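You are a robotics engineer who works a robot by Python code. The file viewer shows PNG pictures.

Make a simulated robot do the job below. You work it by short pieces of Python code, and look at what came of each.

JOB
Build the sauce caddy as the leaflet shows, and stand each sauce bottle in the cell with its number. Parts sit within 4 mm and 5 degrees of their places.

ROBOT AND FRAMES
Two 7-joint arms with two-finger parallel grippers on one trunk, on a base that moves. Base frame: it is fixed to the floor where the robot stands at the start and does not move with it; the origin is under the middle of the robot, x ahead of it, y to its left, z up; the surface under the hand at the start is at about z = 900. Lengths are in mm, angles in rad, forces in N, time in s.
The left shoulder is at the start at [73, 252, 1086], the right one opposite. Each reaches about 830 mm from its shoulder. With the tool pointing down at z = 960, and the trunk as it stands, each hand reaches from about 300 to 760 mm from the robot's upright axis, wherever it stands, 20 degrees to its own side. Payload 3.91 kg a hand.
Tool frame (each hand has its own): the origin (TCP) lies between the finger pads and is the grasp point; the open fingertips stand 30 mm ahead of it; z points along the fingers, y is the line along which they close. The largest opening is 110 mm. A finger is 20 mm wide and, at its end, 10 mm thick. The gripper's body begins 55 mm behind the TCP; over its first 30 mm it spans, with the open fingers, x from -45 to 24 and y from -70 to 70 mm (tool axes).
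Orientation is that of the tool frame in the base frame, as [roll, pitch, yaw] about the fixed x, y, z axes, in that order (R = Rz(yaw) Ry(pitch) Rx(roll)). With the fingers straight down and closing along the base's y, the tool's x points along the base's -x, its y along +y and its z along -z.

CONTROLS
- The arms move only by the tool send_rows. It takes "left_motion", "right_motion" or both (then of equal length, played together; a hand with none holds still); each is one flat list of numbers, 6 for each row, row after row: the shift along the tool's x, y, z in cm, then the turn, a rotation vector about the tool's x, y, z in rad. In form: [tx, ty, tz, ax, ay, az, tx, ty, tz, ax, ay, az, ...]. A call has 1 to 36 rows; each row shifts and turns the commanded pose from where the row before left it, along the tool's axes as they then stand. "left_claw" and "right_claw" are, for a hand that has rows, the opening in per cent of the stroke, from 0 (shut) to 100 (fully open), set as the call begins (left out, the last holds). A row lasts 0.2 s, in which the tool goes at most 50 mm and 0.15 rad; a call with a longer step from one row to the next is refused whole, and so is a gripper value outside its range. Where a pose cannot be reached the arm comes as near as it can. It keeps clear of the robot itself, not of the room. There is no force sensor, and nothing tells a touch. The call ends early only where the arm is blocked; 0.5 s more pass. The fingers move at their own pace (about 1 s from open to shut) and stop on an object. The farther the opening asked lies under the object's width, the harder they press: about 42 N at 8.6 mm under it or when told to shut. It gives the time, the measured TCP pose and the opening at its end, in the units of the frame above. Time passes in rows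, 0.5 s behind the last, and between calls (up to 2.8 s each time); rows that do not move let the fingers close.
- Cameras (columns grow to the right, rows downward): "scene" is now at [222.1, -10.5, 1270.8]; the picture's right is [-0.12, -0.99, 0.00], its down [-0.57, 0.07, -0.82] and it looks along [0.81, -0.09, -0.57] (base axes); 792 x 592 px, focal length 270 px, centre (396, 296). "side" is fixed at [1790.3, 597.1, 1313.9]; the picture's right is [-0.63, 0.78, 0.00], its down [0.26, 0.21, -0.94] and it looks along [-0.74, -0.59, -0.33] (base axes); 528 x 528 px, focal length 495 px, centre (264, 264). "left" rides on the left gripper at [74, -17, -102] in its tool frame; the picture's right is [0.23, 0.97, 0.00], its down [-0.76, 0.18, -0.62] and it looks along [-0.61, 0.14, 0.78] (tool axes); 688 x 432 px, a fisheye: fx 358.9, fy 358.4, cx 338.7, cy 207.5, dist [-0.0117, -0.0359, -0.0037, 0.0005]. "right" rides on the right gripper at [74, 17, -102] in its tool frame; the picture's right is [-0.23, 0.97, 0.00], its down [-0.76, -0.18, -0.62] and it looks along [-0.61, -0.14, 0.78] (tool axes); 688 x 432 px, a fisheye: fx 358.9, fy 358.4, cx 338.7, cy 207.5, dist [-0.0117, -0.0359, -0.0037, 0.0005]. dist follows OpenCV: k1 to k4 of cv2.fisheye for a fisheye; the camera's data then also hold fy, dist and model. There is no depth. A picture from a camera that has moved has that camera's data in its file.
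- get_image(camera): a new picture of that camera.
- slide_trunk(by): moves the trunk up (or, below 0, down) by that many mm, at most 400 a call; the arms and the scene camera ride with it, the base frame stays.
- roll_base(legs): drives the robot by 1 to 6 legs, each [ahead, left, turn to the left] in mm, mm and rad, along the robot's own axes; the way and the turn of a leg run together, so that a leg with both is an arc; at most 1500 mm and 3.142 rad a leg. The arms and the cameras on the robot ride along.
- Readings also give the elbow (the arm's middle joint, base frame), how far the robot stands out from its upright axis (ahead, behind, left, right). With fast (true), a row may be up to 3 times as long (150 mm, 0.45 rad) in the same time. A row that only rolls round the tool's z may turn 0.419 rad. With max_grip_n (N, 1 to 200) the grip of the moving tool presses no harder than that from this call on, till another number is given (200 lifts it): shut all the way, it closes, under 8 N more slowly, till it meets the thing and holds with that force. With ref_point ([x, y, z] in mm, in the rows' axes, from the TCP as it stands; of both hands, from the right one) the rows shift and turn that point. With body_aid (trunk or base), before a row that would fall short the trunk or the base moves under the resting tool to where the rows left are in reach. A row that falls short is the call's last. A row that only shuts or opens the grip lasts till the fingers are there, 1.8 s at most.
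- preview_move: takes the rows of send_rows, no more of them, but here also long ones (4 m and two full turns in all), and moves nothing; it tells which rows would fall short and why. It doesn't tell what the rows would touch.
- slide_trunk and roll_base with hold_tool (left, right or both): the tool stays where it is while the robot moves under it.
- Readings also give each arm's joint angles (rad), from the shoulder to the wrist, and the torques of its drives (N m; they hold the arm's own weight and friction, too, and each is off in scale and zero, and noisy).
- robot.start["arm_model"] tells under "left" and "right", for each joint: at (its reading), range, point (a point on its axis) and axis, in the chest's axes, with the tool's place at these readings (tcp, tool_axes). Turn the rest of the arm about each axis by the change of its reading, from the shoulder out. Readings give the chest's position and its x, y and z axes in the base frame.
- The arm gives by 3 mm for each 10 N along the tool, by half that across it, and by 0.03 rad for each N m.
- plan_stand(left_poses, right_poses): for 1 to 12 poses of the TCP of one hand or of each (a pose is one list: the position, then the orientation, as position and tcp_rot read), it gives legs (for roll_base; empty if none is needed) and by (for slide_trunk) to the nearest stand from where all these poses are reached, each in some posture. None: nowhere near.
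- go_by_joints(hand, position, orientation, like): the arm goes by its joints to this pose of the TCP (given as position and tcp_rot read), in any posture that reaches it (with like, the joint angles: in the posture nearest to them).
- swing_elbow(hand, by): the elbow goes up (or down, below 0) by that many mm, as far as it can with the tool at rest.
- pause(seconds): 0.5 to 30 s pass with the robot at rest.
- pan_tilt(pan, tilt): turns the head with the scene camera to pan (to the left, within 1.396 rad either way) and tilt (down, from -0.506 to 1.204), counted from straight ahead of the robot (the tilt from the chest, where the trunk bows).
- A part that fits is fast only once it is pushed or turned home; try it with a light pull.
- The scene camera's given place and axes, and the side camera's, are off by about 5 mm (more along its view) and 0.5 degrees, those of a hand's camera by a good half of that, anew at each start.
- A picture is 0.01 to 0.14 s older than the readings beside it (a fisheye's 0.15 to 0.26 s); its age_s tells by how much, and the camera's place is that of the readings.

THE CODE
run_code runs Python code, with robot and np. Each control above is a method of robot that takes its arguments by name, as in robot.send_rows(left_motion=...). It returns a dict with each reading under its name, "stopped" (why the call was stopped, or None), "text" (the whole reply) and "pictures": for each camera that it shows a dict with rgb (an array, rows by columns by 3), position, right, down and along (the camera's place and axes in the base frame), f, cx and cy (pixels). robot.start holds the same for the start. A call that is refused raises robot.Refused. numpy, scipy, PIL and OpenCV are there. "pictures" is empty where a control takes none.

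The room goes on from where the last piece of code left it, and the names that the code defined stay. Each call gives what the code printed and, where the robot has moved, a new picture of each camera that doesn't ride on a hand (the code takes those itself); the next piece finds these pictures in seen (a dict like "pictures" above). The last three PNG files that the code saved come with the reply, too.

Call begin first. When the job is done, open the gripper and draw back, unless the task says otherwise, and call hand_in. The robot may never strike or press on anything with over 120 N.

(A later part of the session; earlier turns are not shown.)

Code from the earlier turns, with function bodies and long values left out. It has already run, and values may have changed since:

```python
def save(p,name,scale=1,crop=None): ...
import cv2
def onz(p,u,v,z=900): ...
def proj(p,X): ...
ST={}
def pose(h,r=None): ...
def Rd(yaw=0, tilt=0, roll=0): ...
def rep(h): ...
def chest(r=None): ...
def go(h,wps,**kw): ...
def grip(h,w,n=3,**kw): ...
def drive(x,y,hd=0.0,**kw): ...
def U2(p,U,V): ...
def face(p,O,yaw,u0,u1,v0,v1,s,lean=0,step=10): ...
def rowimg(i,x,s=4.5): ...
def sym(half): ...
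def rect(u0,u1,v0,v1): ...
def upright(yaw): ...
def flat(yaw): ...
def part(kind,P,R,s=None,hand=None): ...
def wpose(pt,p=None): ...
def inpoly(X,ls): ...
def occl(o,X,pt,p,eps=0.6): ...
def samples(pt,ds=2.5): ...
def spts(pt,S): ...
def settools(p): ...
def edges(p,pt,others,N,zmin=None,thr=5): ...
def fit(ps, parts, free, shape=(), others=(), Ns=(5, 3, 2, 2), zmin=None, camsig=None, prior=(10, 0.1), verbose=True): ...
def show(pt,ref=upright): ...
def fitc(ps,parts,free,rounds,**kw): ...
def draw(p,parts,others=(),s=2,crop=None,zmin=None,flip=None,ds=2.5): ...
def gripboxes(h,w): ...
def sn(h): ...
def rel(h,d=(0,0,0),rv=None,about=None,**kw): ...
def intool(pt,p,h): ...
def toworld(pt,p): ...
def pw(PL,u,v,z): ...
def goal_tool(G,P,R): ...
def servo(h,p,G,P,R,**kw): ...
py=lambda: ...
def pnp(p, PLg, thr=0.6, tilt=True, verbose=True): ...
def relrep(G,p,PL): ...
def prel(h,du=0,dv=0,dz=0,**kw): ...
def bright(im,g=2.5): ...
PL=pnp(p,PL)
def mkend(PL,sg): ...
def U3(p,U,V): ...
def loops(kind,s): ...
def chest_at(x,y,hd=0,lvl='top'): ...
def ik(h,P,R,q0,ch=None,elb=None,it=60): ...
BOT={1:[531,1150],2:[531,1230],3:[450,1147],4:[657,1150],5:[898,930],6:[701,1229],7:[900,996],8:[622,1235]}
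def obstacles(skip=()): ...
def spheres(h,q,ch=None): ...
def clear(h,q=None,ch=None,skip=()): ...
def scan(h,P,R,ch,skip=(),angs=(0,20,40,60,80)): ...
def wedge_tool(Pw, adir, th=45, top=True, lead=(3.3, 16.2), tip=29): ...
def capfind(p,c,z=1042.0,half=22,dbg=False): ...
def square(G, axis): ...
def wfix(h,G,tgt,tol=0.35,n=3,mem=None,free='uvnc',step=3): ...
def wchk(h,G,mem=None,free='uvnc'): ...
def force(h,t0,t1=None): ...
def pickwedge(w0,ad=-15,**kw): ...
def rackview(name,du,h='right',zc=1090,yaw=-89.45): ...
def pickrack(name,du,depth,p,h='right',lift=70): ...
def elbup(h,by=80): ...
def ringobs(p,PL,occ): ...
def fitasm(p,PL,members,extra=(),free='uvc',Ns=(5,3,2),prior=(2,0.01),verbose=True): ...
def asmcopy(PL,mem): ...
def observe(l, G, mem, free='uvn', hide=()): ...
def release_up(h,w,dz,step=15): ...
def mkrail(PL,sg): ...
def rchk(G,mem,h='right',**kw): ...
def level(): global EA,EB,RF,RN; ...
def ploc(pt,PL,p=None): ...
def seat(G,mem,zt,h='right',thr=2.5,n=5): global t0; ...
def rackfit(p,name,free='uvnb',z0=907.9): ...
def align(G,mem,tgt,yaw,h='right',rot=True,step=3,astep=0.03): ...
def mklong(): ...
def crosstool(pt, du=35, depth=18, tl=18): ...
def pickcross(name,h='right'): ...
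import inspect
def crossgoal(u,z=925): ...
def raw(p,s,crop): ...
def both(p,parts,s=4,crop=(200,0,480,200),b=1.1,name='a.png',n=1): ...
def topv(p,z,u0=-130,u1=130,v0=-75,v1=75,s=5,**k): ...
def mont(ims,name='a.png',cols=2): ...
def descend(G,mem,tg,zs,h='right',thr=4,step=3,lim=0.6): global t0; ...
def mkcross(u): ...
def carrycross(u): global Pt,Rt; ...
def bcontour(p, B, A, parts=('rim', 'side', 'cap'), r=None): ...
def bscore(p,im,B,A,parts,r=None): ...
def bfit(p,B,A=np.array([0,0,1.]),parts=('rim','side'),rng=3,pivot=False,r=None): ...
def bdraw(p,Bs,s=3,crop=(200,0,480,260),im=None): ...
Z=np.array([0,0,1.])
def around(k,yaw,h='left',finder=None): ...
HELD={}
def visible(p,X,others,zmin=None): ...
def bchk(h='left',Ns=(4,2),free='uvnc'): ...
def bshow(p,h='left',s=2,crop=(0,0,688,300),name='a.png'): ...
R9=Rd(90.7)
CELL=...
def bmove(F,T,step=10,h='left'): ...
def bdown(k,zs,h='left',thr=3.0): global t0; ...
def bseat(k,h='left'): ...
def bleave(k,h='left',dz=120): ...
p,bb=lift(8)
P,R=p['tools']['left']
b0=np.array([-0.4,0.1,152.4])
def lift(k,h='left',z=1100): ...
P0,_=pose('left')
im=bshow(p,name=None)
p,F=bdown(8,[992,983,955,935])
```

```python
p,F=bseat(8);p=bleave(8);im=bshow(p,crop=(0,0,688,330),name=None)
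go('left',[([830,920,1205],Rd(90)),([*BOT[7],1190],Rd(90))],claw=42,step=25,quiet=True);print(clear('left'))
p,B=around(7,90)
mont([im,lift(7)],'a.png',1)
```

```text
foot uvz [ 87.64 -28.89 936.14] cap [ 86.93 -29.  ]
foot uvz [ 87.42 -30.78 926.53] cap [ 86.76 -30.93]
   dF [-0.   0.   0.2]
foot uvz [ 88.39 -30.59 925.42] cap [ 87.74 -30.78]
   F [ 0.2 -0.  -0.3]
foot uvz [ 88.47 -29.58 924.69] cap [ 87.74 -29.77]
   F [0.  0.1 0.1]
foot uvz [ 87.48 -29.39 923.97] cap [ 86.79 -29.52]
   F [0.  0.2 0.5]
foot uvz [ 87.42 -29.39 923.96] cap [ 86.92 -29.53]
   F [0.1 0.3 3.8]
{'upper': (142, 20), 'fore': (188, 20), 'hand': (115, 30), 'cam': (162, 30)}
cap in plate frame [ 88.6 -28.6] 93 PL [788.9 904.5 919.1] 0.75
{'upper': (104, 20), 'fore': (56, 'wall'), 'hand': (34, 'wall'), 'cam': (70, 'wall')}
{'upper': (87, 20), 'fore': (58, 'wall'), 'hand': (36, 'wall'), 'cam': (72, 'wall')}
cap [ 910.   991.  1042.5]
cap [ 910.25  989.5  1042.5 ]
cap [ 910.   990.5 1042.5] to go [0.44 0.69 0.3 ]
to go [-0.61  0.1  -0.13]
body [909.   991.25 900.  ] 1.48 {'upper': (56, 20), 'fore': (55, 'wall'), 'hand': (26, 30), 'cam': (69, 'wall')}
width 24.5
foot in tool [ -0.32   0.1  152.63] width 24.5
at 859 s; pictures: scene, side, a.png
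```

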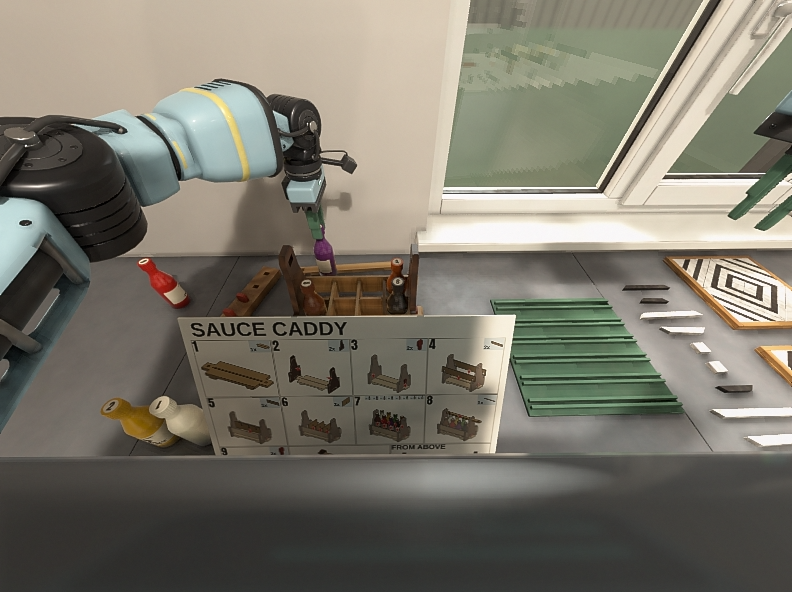

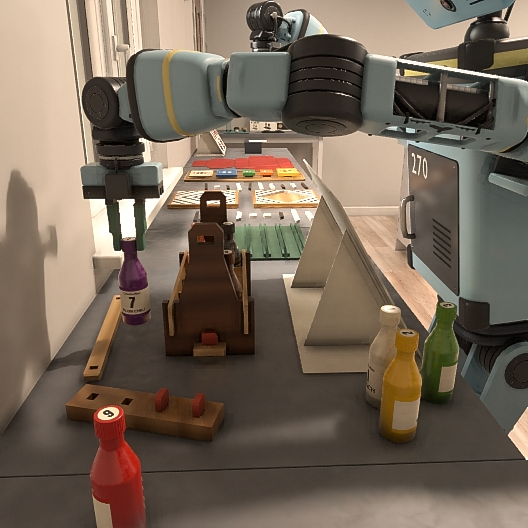

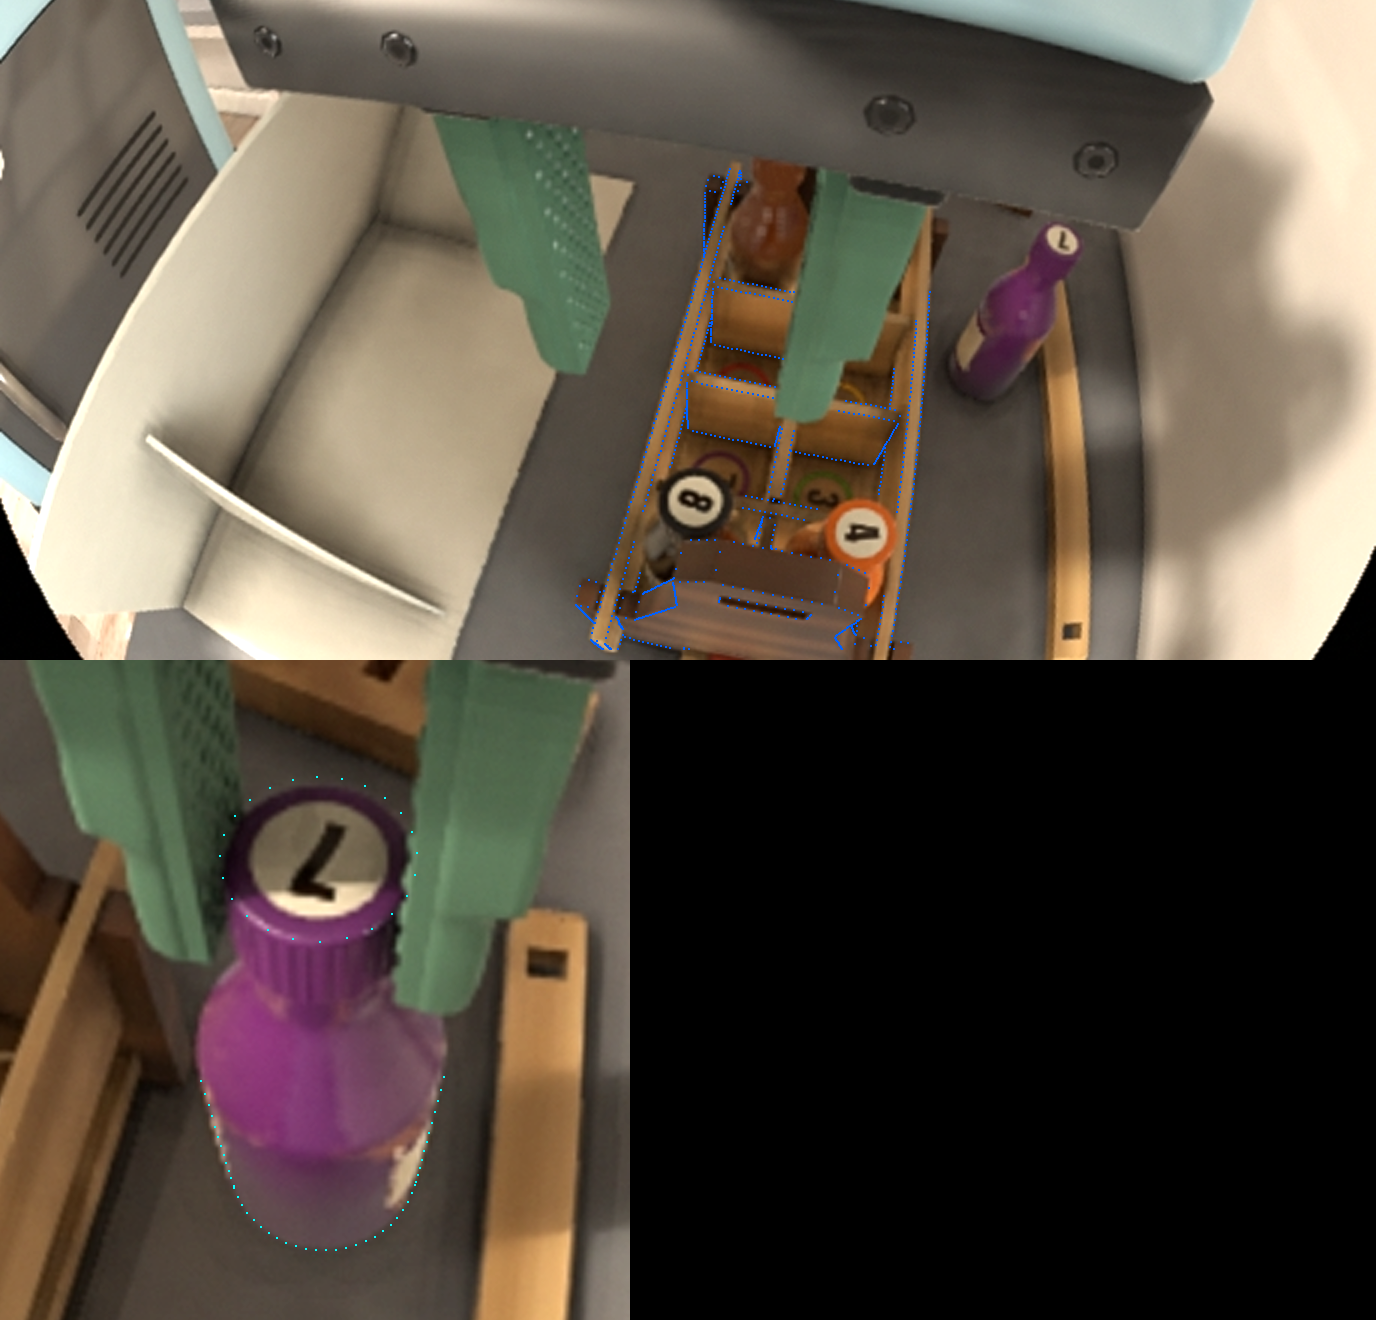

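```python
P0,_=pose('left')
go('left',[([P0[0],P0[1],1180],R9),(pw(PL,-10,110,1182),R9),(pw(PL,10,0,1185),R9),(pw(PL,24,-29.3,1182),R9)],step=18);print(clear('left'))
p,F=bchk(Ns=(6,3,2));p,F=bmove(F,[*CELL[7],1008],6);p,F=bmove(F,[*CELL[7],1001],3);im=bshow(p,name=None)
p,F=bdown(7,[992,983,955,935]);print(clear('left'))
if F[2]<938:
    p,F=bseat(7);p=bleave(7)
mont([im,bshow(p,crop=(0,0,688,330),name=None)],'a.png',1)
```

```text
left P [ 759.4  879.8 1181.8] rot(xyz vs down) [-0.1 -0.1 90.5] w 24.5 q [2.164, 0.286, -1.864, 1.497, -1.122, 1.463, -0.435] elb [ 603. 1144. 1395.]
{'upper': (144, 20), 'fore': (180, 20), 'hand': (121, 20), 'cam': (145, 30)}
foot uvz [  23.02  -28.97 1029.51] cap [ 23.23 -28.92]
foot uvz [  29.54  -28.04 1007.23] cap [ 29.84 -27.89]
foot uvz [  29.62  -30.   1000.8 ] cap [ 29.74 -30.03]
foot uvz [  29.6   -30.01 1000.76] cap [ 29.71 -30.03]
foot uvz [ 28.91 -29.67 992.56] cap [ 29.16 -29.64]
   dF [-0.   0.1 -0.2]
foot uvz [ 29.9  -30.33 982.35] cap [ 30.08 -30.32]
   dF [ 0.  -0.4 -0.3]
foot uvz [ 29.69 -29.43 954.57] cap [ 29.95 -29.43]
   dF [0.1 0.1 0.3]
foot uvz [ 29.42 -29.35 935.8 ] cap [ 29.36 -29.35]
   dF [0.1 0.5 1. ]
{'upper': (111, 20), 'fore': (120, 30), 'hand': (65, 30), 'cam': (52, 30)}
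foot uvz [ 29.4  -29.26 935.19] cap [ 29.35 -29.28]
foot uvz [ 28.91 -29.42 927.15] cap [ 29.03 -29.42]
   dF [-0.1  0.1 -0.1]
foot uvz [ 29.91 -29.2  925.84] cap [ 30.03 -29.19]
   F [-0.1 -0.4 -0.2]
foot uvz [ 29.77 -29.05 925.25] cap [ 29.89 -29.04]
   F [ 0.1 -0.1  0. ]
foot uvz [ 28.82 -28.9  923.65] cap [ 28.97 -28.94]
   F [ 0.  -0.4  0.5]
{'upper': (147, 20), 'fore': (190, 20), 'hand': (129, 20), 'cam': (160, 30)}
cap in plate frame [ 30.1 -29.1] 89 PL [789.2 903.9 919. ] 0.75
at 885 s; pictures: scene, side, a.png
```

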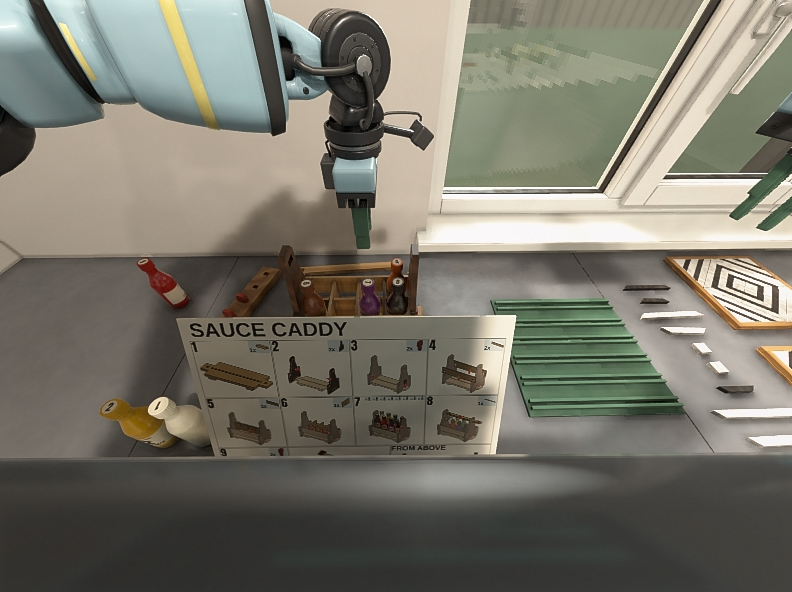

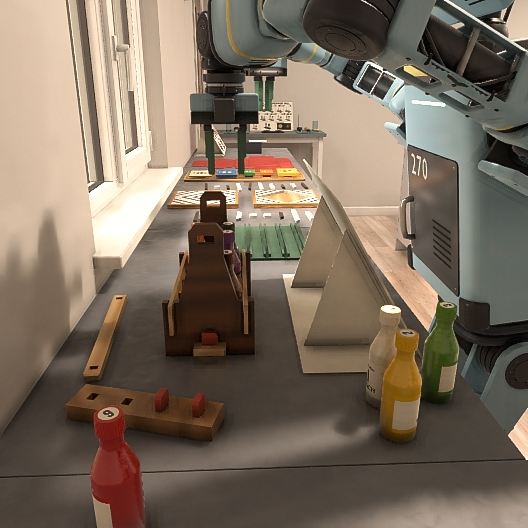

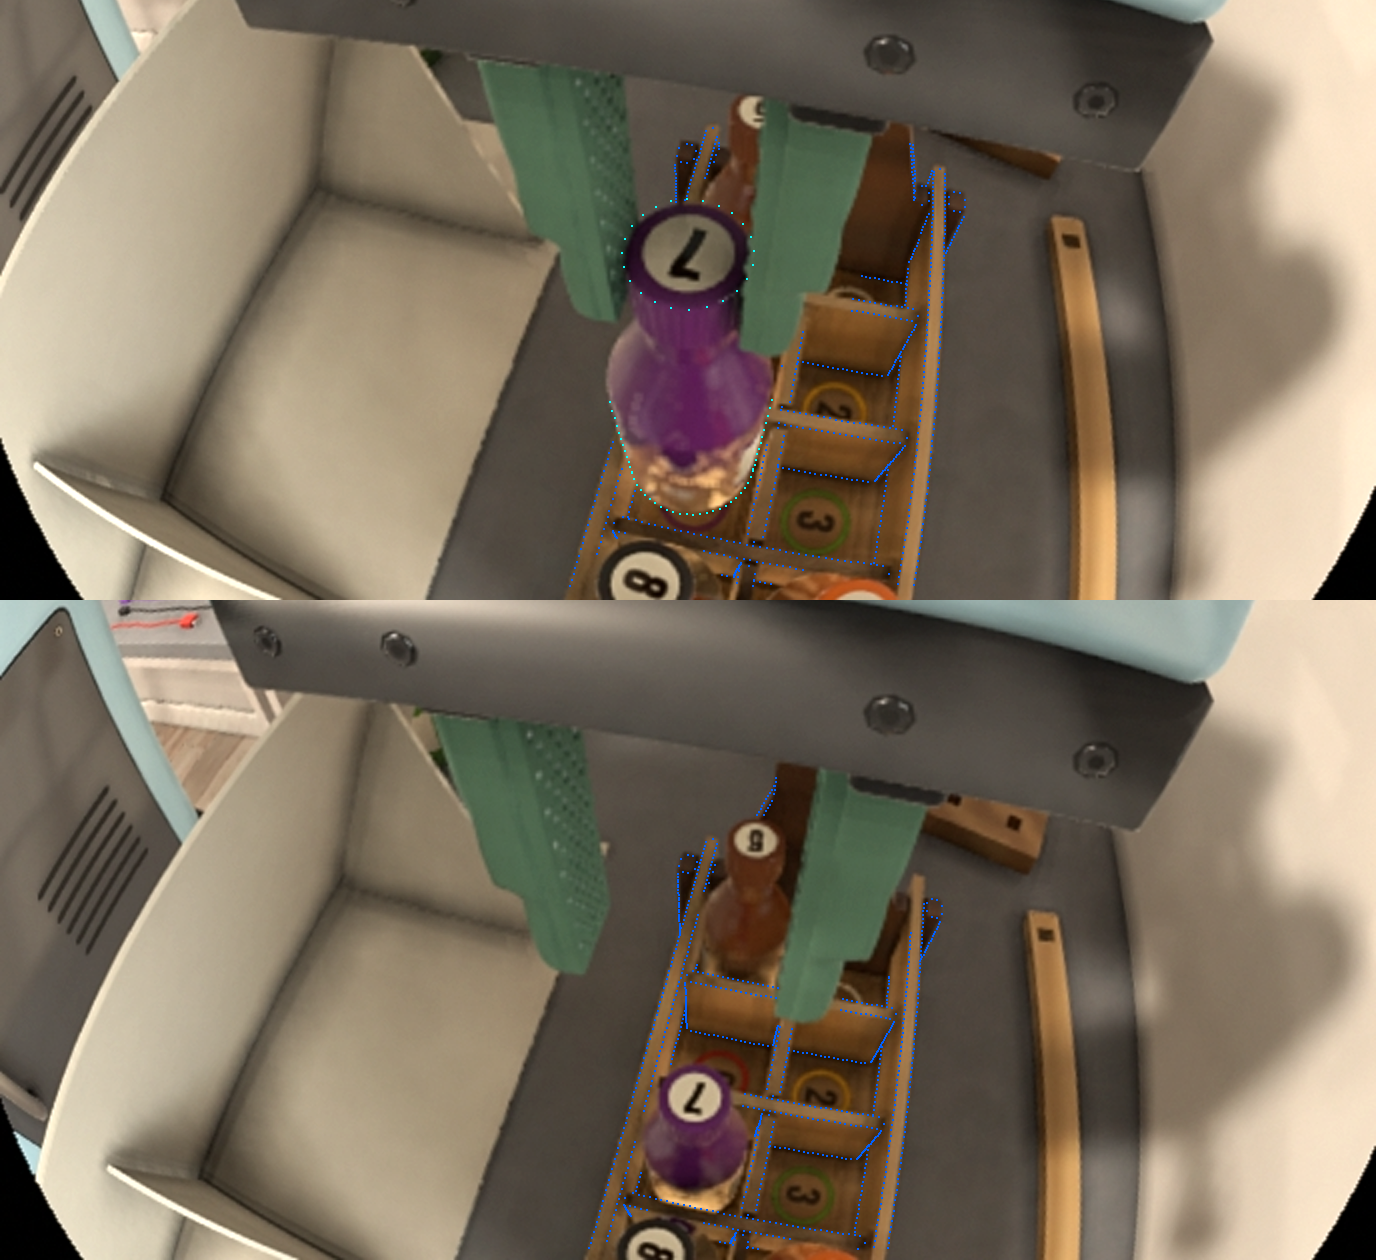

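```python
go('left',[([740,1100,1215],Rd(90)),([800,1300,1200],Rd(90)),([*BOT[6],1150],Rd(90))],claw=42,step=30);print(clear('left'))
p=sn('left');X,sc=capfind(p,BOT[6],z=1042.5);print(X,sc)
if sc>50:
    BOT[6]=[X[0],X[1]];p,B=around(6,90);im=lift(6);save(im,'a.png')
```

```text
left P [ 847.  1370.  1148.7] rot(xyz vs down) [ 0.   0.3 90. ] w 45.6 q [2.005, 0.822, -1.95, 0.724, -1.316, 1.618, -1.698] elb [ 543. 1303. 1320.]
{'upper': (165, 20), 'fore': (121, 'wall'), 'hand': (99, 'wall'), 'cam': (135, 'wall')}
[ 849.75 1367.5  1042.5 ] 133.91365
{'upper': (163, 20), 'fore': (119, 'wall'), 'hand': (97, 'wall'), 'cam': (132, 'wall')}
cap [ 849.75 1368.25 1042.5 ]
cap [ 848.75 1368.5  1042.5 ]
cap [ 848.25 1368.5  1042.5 ] to go [0.16 0.35 0.95]
body [ 848.   1371.62  900.  ] 1.43 {'upper': (153, 20), 'fore': (118, 'wall'), 'hand': (97, 'wall'), 'cam': (132, 'wall')}
width 24.7
foot in tool [ -0.41   0.1  151.66] width 24.7
at 899 s; pictures: scene, side, a.png
```

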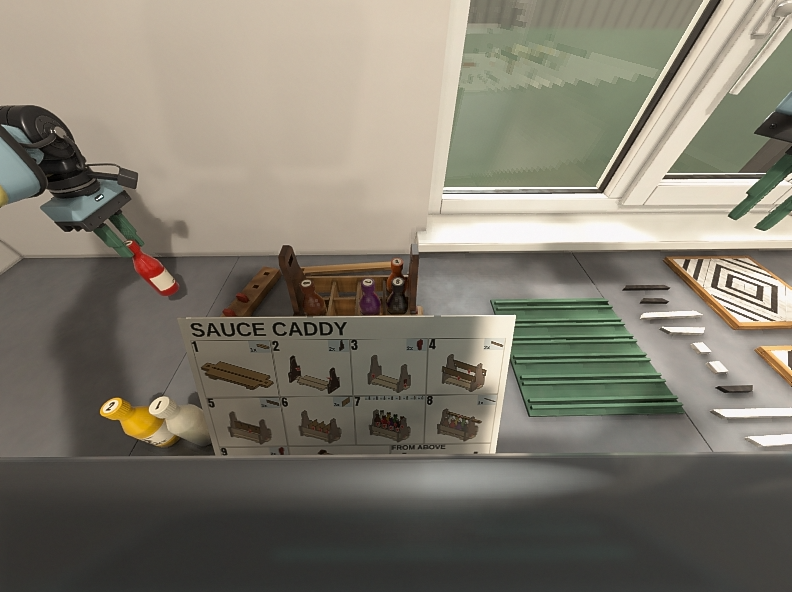

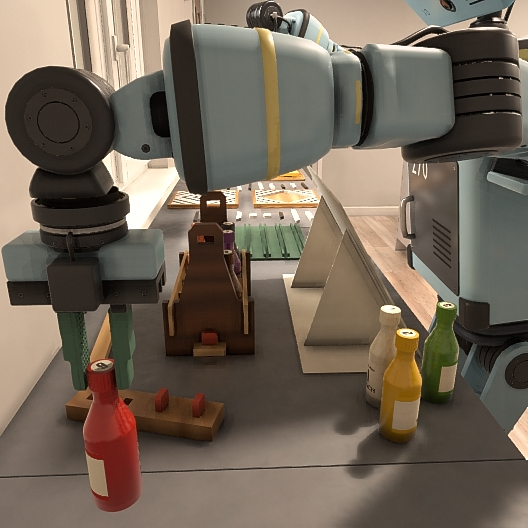

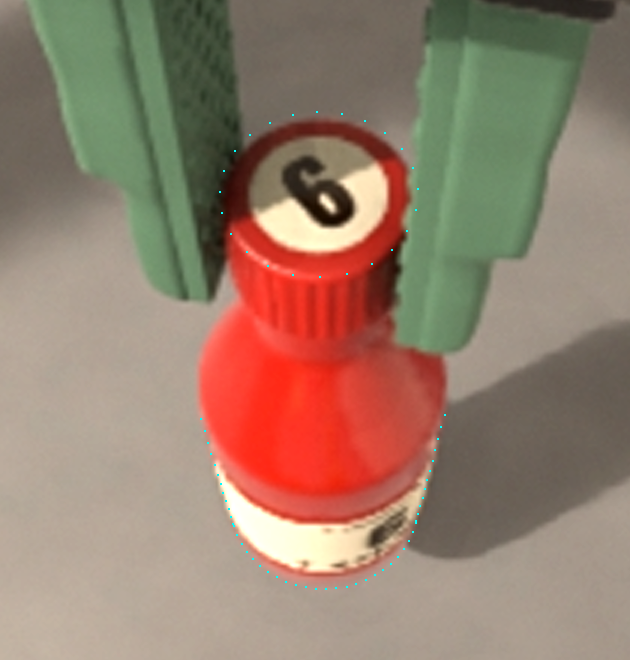

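```python
def putin(k,off=(0,0)):
    c=np.array(CELL[k])
    p,F=bchk(Ns=(6,3,2));p,F=bmove(F,[*(c+off),1045],8);p,F=bmove(F,[*(c+np.array(off)*0.6),1008],6);p,F=bmove(F,[*c,1001],3);im=bshow(p,name=None)
    p,F=bdown(k,[992,983,955,935]);print(clear('left'))
    if F[2]<938:
        p,F=bseat(k);p=bleave(k)
    mont([im,bshow(p,crop=(0,0,688,330),name=None)],'a.png',1);return p
go('left',[([790,1310,1170],R9),([685,1130,1238],R9),([685,945,1238],R9),(pw(PL,*CELL[6],1238),R9)],step=22);print(clear('left'))
p=putin(6)
```

```text
left P [ 759.6  931.7 1235.4] rot(xyz vs down) [-0.  -0.1 91.1] w 24.7 q [2.241, 0.403, -1.829, 1.51, -1.087, 1.573, -0.508] elb [ 582. 1181. 1411.]
{'upper': (164, 20), 'fore': (207, 'wall'), 'hand': (156, 20), 'cam': (205, 30)}
foot uvz [ -27.77  -27.85 1083.53] cap [-27.62 -27.86]
foot uvz [ -28.68  -28.9  1044.97] cap [-28.63 -28.91]
foot uvz [ -28.67  -30.08 1007.7 ] cap [-28.36 -29.95]
foot uvz [ -29.37  -29.81 1001.67] cap [-29.14 -29.66]
foot uvz [ -29.31  -29.74 1001.8 ] cap [-28.9  -29.67]
foot uvz [-28.19 -29.14 991.57] cap [-27.74 -29.1 ]
   dF [-0.1 -0.2 -0.4]
foot uvz [-28.95 -28.78 982.51] cap [-28.61 -28.66]
   dF [0.  0.1 0.1]
foot uvz [-29.21 -29.41 955.59] cap [-28.86 -29.42]
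   dF [0.1 0.3 0.1]
foot uvz [-28.4  -29.89 934.49] cap [-28.12 -29.87]
   dF [ 0.  -0.1  0.2]
{'upper': (124, 20), 'fore': (116, 20), 'hand': (48, 30), 'cam': (71, 30)}
foot uvz [-28.4  -29.95 934.63] cap [-28.12 -29.94]
foot uvz [-29.08 -29.46 927.05] cap [-28.86 -29.49]
   dF [ 0.3  0.2 -1.1]
foot uvz [-29.57 -29.13 925.62] cap [-29.35 -29.11]
   F [-0.  -0.1  0.9]
foot uvz [-28.56 -29.16 924.94] cap [-28.36 -29.06]
   F [-0.  -0.1  0.7]
foot uvz [-29.02 -28.88 923.1 ] cap [-28.8  -28.87]
   F [-0.1  0.1  0.9]
{'upper': (157, 20), 'fore': (184, 20), 'hand': (125, 20), 'cam': (167, 30)}
cap in plate frame [-28.5 -28.3] 92 PL [787.9 904.1 918.2] 0.68
at 929 s; pictures: scene, side, a.png
```

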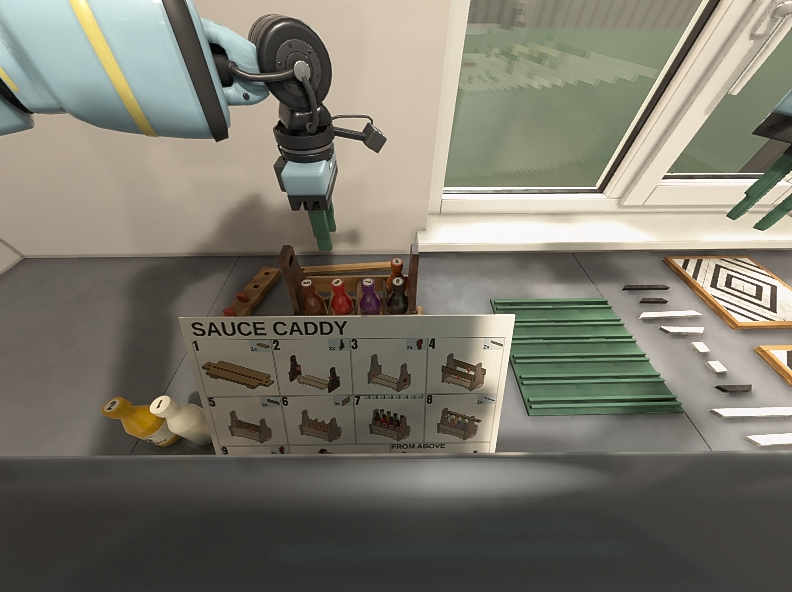

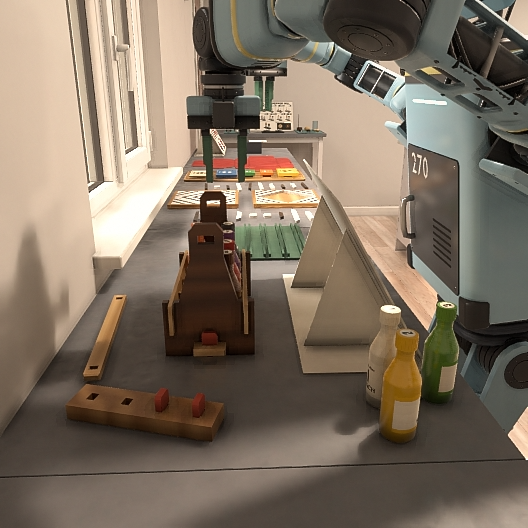

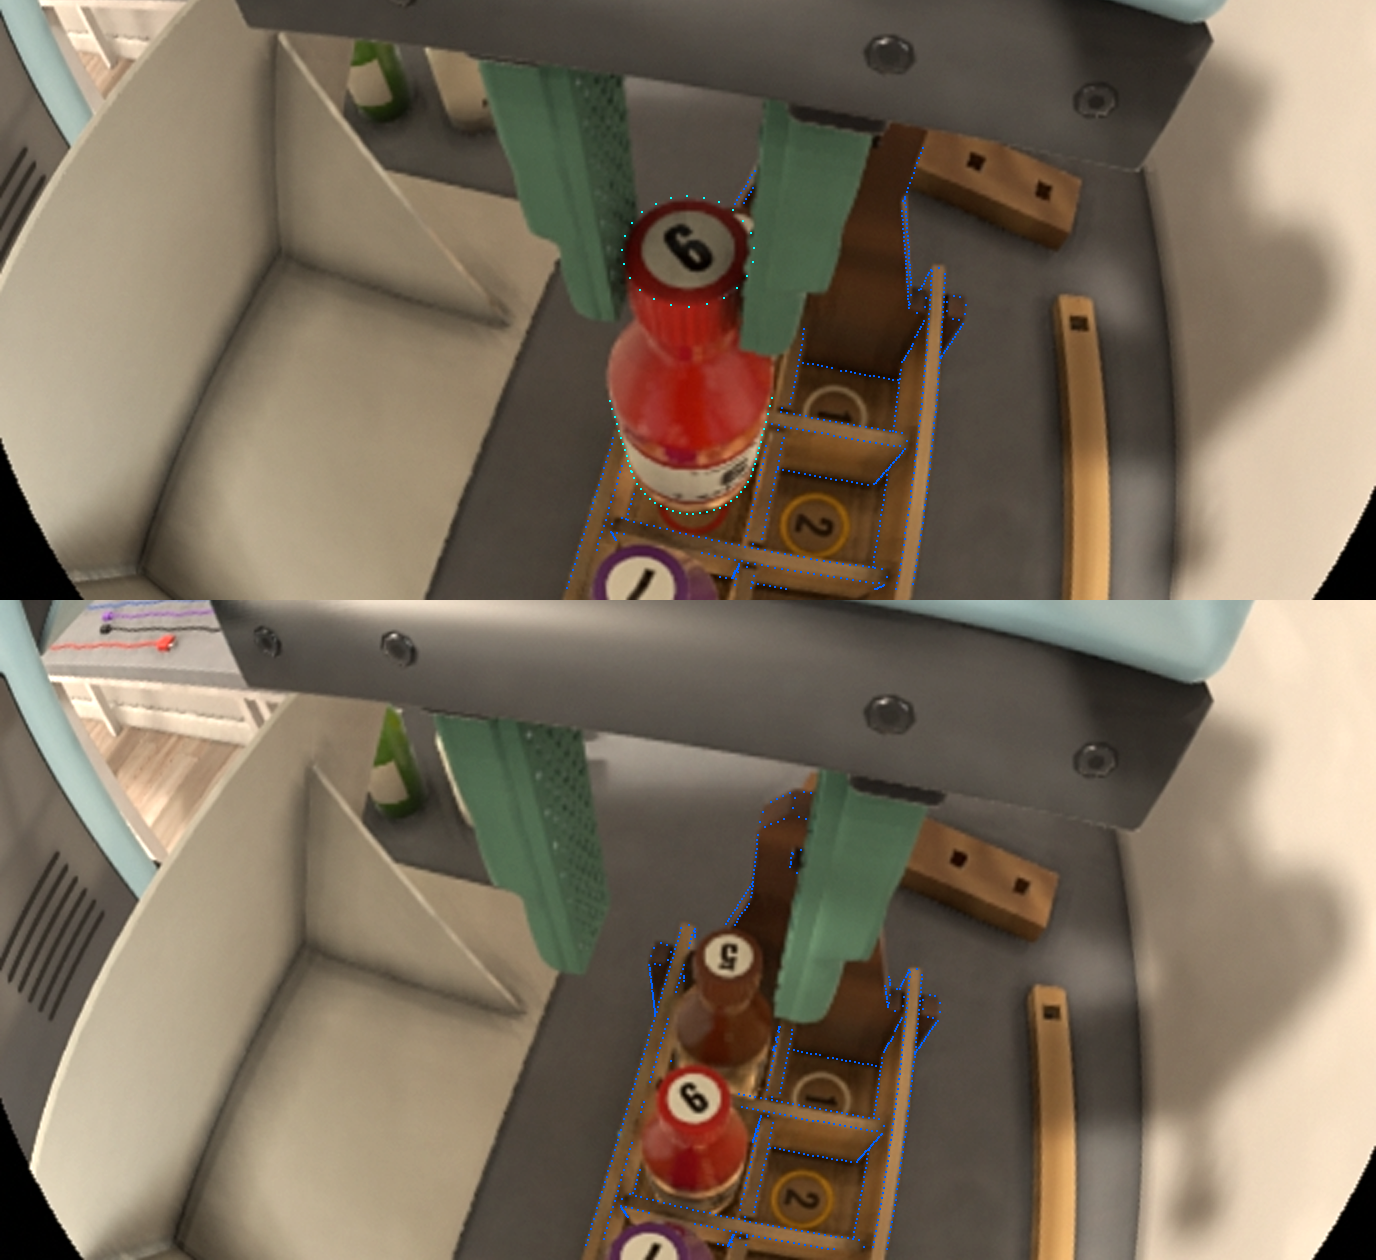

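```python
go('left',[([720,1000,1230],Rd(100)),([660,1200,1275],Rd(130))],claw=42,step=30);print(clear('left'),clear('right'))
drive(298,650)
BOT[1]=[523,1140]
for k,yw in ((1,170),(2,150),(3,120)):
    for z in (1052,1238): print(k,z);scan('left',[*BOT[k],z],Rd(yw),chest(),skip=(k,),angs=(20,50))
```

```text
left P [ 660.6 1202.  1278.7] rot(xyz vs down) [ -0.1   0.1 130.2] w 45.9 q [2.555, 1.147, -1.972, 1.866, -1.14, 1.841, -0.159] elb [ 416. 1369. 1373.]
{'upper': (218, 3), 'fore': (253, 20), 'hand': (174, 20), 'cam': (241, 20)} {'upper': (276, 20), 'fore': (291, 'wall'), 'hand': (268, 'wall'), 'cam': (279, 20)}
base [303.3 648.9] hd -0.005 trunk [-512.0, 2.0] chest [ 286.  646. 1260.] head [0.0, 0.848] t 934.4
1 1052
 dist 324
   20 err 0.0 [ 0.95  1.98 -1.07  2.27 -1.49  1.23  0.19] [ 241. 1215. 1342.] {'upper': (261, 20), 'fore': (52, 20), 'hand': (16, 20), 'cam': (23, 20)}
   50 err 0.0 [ 2.72  2.11 -2.31  2.27 -1.81  2.01  0.13] [ 246. 1196. 1119.] {'upper': (147, 'table'), 'fore': (52, 20), 'hand': (16, 20), 'cam': (23, 20)}
1 1238
 dist 366
   20 err 65.8 [ 2.69  1.72 -1.84  2.11 -1.28  2.01  0.34] [ 304. 1232. 1236.] {'upper': (185, 3), 'fore': (193, 20), 'hand': (132, 20), 'cam': (189, 20)}
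   50 err 67.0 [ 2.71  1.72 -1.86  2.11 -1.28  2.01  0.34] [ 305. 1232. 1235.] {'upper': (184, 3), 'fore': (193, 20), 'hand': (132, 20), 'cam': (189, 20)}
2 1052
 dist 403
   20 err 0.0 [ 0.97  1.95 -1.11  1.97 -1.42  1.25 -0.46] [ 245. 1218. 1334.] {'upper': (259, 20), 'fore': (103, 20), 'hand': (66, 1), 'cam': (82, 20)}
   50 err 0.0 [ 2.75  2.08 -2.27  1.97 -1.89  1.99 -0.52] [ 255. 1201. 1125.] {'upper': (147, 3), 'fore': (103, 3), 'hand': (66, 1), 'cam': (82, 20)}
2 1238
 dist 438
   20 err 72.4 [ 2.62  1.72 -1.8   1.82 -1.52  2.01 -0.38] [ 301. 1232. 1237.] {'upper': (187, 3), 'fore': (214, 20), 'hand': (154, 20), 'cam': (216, 20)}
   50 err 73.4 [ 2.64  1.72 -1.81  1.82 -1.52  2.01 -0.38] [ 302. 1232. 1236.] {'upper': (186, 3), 'fore': (214, 20), 'hand': (154, 20), 'cam': (217, 20)}
3 1052
 dist 298
   20 err 0.0 [ 1.17  2.16 -1.32  2.37 -1.51  1.22 -0.81] [ 175. 1192. 1345.] {'upper': (279, 20), 'fore': (99, 20), 'hand': (62, 1), 'cam': (35, 20)}
   50 err 1.0 [ 2.47  2.25 -2.03  2.37 -1.78  2.01 -0.86] [ 181. 1174. 1117.] {'upper': (145, 'table'), 'fore': (99, 20), 'hand': (62, 1), 'cam': (34, 20)}
3 1238
 dist 343
   20 err 97.9 [ 2.44  1.85 -1.46  2.18 -1.19  2.01 -0.56] [ 259. 1227. 1217.] {'upper': (239, 20), 'fore': (228, 20), 'hand': (161, 20), 'cam': (208, 20)}
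   50 err 104.0 [ 2.51  1.85 -1.51  2.18 -1.18  2.01 -0.55] [ 264. 1227. 1214.] {'upper': (237, 20), 'fore': (228, 20), 'hand': (162, 20), 'cam': (211, 20)}
at 934 s; pictures: scene, side
```

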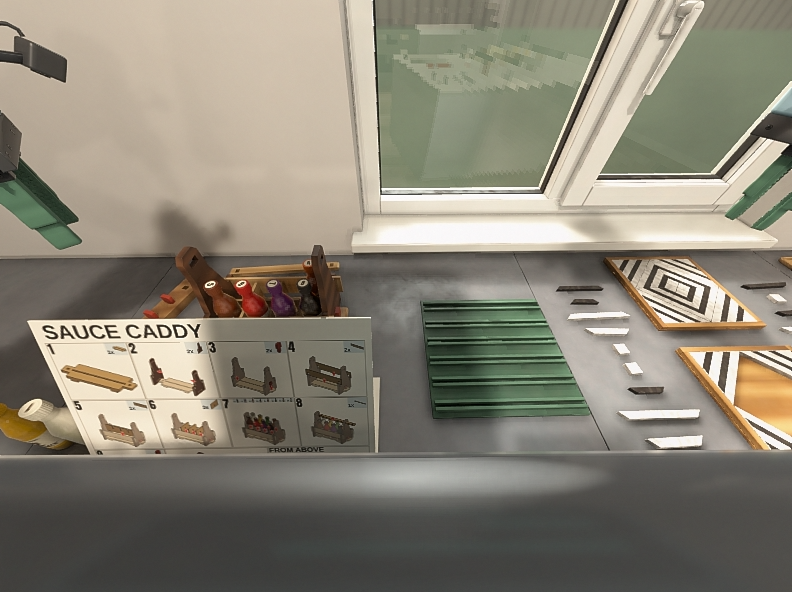

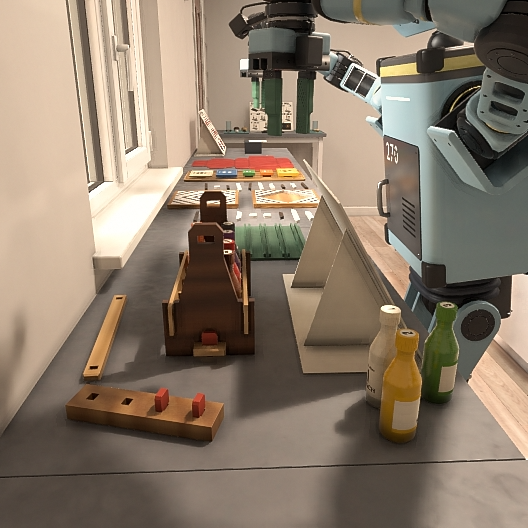

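```python
ch=chest_at(160,860)
for k,yw in ((1,170),(2,130),(3,90)):
    for z in (1052,1238): print(k,z);scan('left',[*BOT[k],z],Rd(yw),ch,skip=(k,),angs=(20,45))
drive(160,860);rep('left');print(clear('left'),clear('right'))
```

```text
1 1052
 dist 357
   20 err 0.0 [ 2.23  0.99 -2.25  2.16 -1.46  1.23  0.88] [ 352. 1377. 1341.] {'upper': (275, 3), 'fore': (52, 20), 'hand': (16, 20), 'cam': (23, 20)}
   45 err 0.4 [ 2.46  0.83 -2.57  2.16 -1.33  1.01  0.83] [ 357. 1347. 1400.] {'upper': (288, 3), 'fore': (52, 20), 'hand': (16, 20), 'cam': (23, 20)}
1 1238
 dist 395
   20 err 0.0 [ 2.68  0.91 -2.24  2.01 -1.01  1.51  0.71] [ 307. 1361. 1430.] {'upper': (305, 3), 'fore': (214, 20), 'hand': (134, 20), 'cam': (165, 20)}
   45 err 0.3 [ 2.91  0.75 -2.57  2.01 -0.85  1.32  0.56] [ 283. 1326. 1486.] {'upper': (321, 3), 'fore': (214, 20), 'hand': (134, 20), 'cam': (165, 20)}
2 1052
 dist 389
   20 err 0.0 [ 2.38  1.13 -2.44  2.03 -1.43  1.24 -0.12] [ 305. 1405. 1338.] {'upper': (287, 3), 'fore': (103, 20), 'hand': (72, 3), 'cam': (54, 20)}
   45 err 0.1 [ 2.47  1.08 -2.57  2.03 -1.38  1.17 -0.13] [ 308. 1398. 1356.] {'upper': (290, 3), 'fore': (103, 20), 'hand': (72, 3), 'cam': (54, 20)}
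2 1238
 dist 425
   20 err 0.0 [ 2.85  0.99 -2.51  1.88 -1.03  1.53 -0.27] [ 271. 1380. 1426.] {'upper': (312, 3), 'fore': (239, 20), 'hand': (171, 20), 'cam': (176, 20)}
   45 err 0.1 [ 2.89  0.96 -2.57  1.88 -1.01  1.5  -0.29] [ 268. 1376. 1435.] {'upper': (314, 3), 'fore': (239, 20), 'hand': (171, 20), 'cam': (176, 20)}
3 1052
 dist 298
   20 err 0.0 [ 2.41  1.1  -2.43  2.37 -1.51  1.21 -0.45] [ 312. 1399. 1348.] {'upper': (326, 'table'), 'fore': (99, 20), 'hand': (51, 20), 'cam': (69, 20)}
   45 err 0.3 [ 2.51  1.03 -2.57  2.37 -1.47  1.12 -0.45] [ 314. 1389. 1373.] {'upper': (333, 'table'), 'fore': (99, 20), 'hand': (51, 20), 'cam': (69, 20)}
3 1238
 dist 344
   20 err 0.0 [ 2.94  0.99 -2.42  2.2  -0.95  1.49 -0.66] [ 255. 1380. 1436.] {'upper': (352, 'table'), 'fore': (237, 20), 'hand': (149, 20), 'cam': (189, 20)}
   45 err 2.4 [ 2.97  0.97 -2.46  2.2  -0.94  1.46 -0.68] [ 252. 1376. 1443.] {'upper': (354, 'table'), 'fore': (236, 20), 'hand': (148, 20), 'cam': (188, 20)}
base [160.1 856.6] hd -0.001 trunk [-512.0, 2.0] chest [ 141.  856. 1261.] head [0.0, 0.848] t 936.7
left P [ 518.9 1229.4 1277.1] rot(xyz vs down) [ -0.1   0.1 130.1] w 45.9 q [2.553, 1.145, -1.972, 1.868, -1.14, 1.841, -0.157] elb [ 280. 1399. 1374.]
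{'upper': (303, 3), 'fore': (277, 20), 'hand': (209, 20), 'cam': (211, 20)} {'upper': (329, 'table'), 'fore': (338, 20), 'hand': (270, 20), 'cam': (269, 20)}
at 937 s; pictures: scene, side
```

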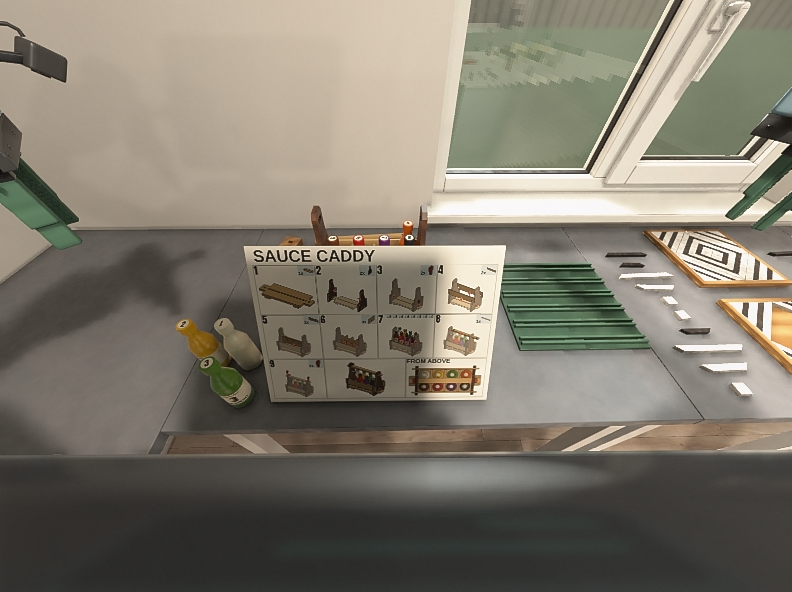

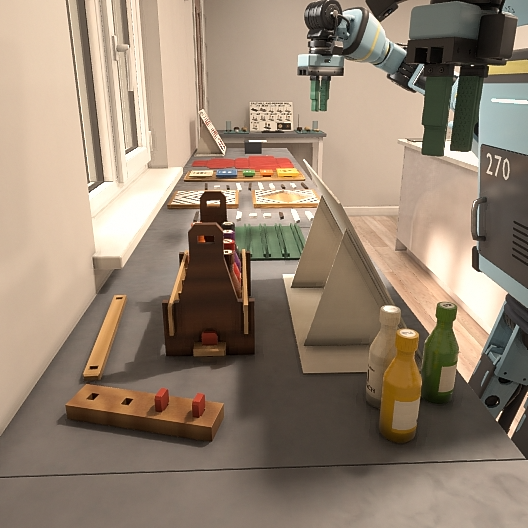

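```python
go('left',[([523,1160,1200],Rd(168))],claw=42,step=25);print(clear('left',skip=(1,)))
p=sn('left')
B,s_=bfit(p,[523,1140,900],parts=('rim','side','cap'),rng=6);print(B,s_)
for k in (2,3): print(k,capfind(p,BOT[k],z=1042.5))
im=cv2.resize(p['rgb'],None,fx=2,fy=2,interpolation=cv2.INTER_CUBIC)
E=[np.array([447,1098,900.])+np.array([.472,0,.882])*t for t in np.arange(0,304,10.1)]+[np.array([590,y,1167.]) for y in np.arange(900,1098,10)]
for u in proj(p,np.array(E)): cv2.circle(im,tuple(np.round(u*2).astype(int).tolist()),2,(255,0,0),-1)
save(bdraw(p,[(B,Z)],2,(0,0,688,432),im=im),'a.png')
```

```text
left P [ 522.7 1159.4 1199.4] rot(xyz vs down) [ -0.2  -0.2 167.9] w 45.9 q [2.464, 1.051, -2.072, 2.04, -1.175, 1.58, 0.686] elb [ 312. 1381. 1378.]
{'upper': (294, 3), 'fore': (181, 20), 'hand': (104, 20), 'cam': (133, 20)}
[ 518.38 1137.    900.  ] 0.7999341162470406
2 (array([ 538.7, 1228. , 1042.5]), np.float32(92.02955))
3 (array([ 462.2 , 1152.25, 1042.5 ]), np.float32(70.1833))
at 939 s; pictures: scene, side, a.png
```

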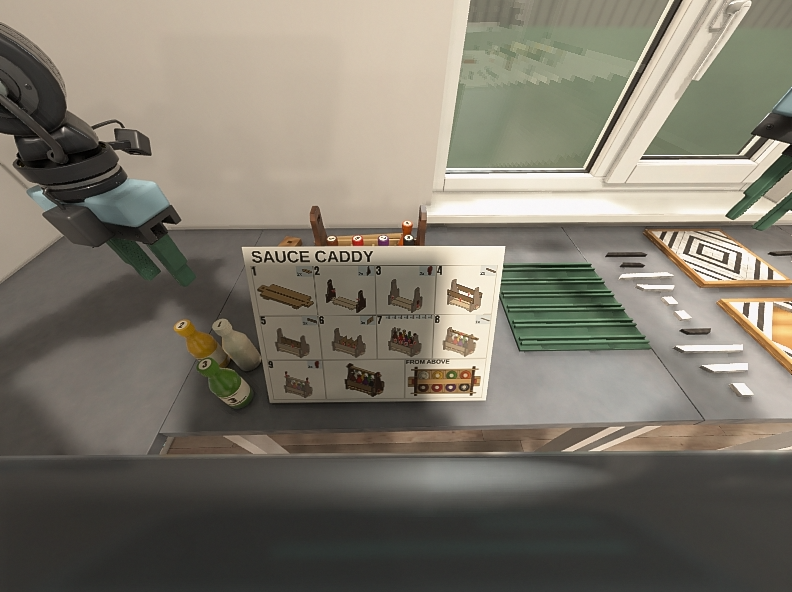

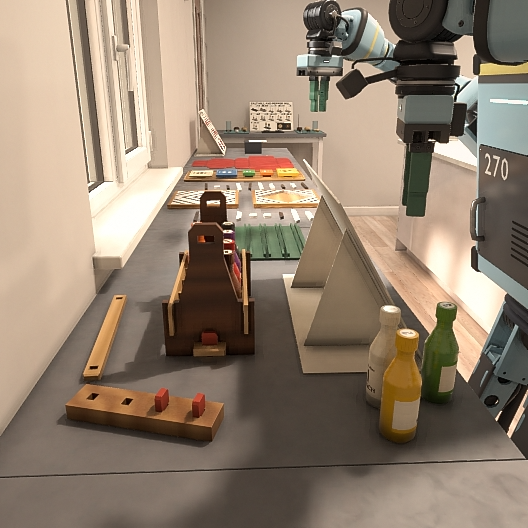

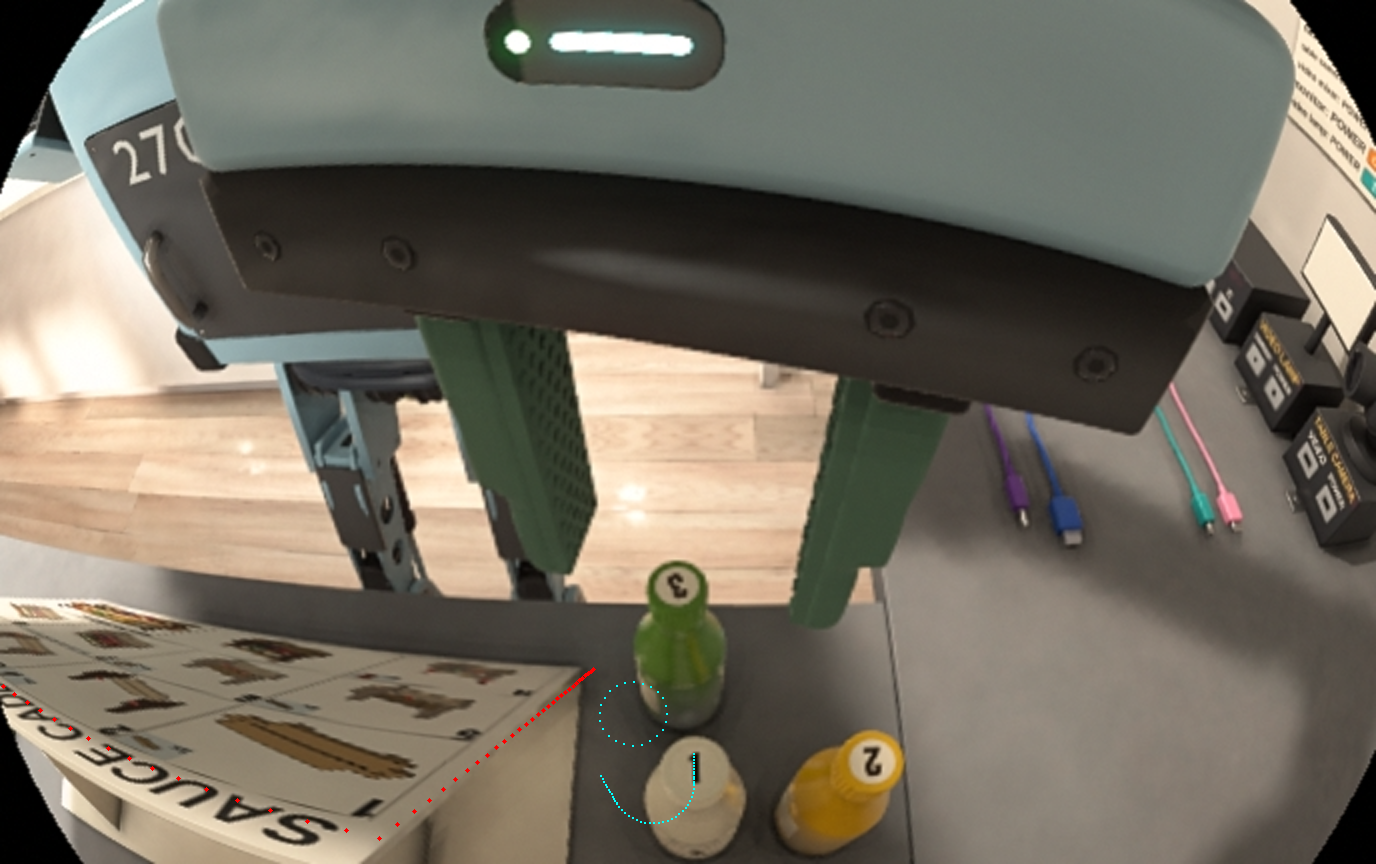

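```python
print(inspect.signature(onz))
uv=np.array([688-695/2-0.5,432-767/2-0.5]);X=onz(p,*uv,1042.5) if len(inspect.signature(onz).parameters)==4 else onz(p,uv,1042.5);print(X)
B,s_=bfit(p,[X[0],X[1],900],parts=('rim','side','cap'),rng=4);print(B,s_)
BOT[1]=[B[0],B[1]]
scan('left',[*BOT[1],1052],Rd(160),chest(),skip=(1,),angs=(20,))
scan('left',[*BOT[1],1052],Rd(170),chest(),skip=(1,),angs=(20,))
save(bdraw(p,[(B,Z)],5,(230,0,450,180)),'a.png')
```

```text
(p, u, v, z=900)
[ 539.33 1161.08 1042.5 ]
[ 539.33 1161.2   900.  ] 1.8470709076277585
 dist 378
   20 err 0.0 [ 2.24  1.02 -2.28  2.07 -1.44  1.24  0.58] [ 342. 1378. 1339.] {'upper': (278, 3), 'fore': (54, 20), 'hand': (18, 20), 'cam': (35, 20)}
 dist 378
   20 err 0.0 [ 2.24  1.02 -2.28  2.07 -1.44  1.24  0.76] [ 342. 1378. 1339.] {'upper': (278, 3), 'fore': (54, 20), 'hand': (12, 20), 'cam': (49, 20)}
at 939 s; pictures: a.png
```

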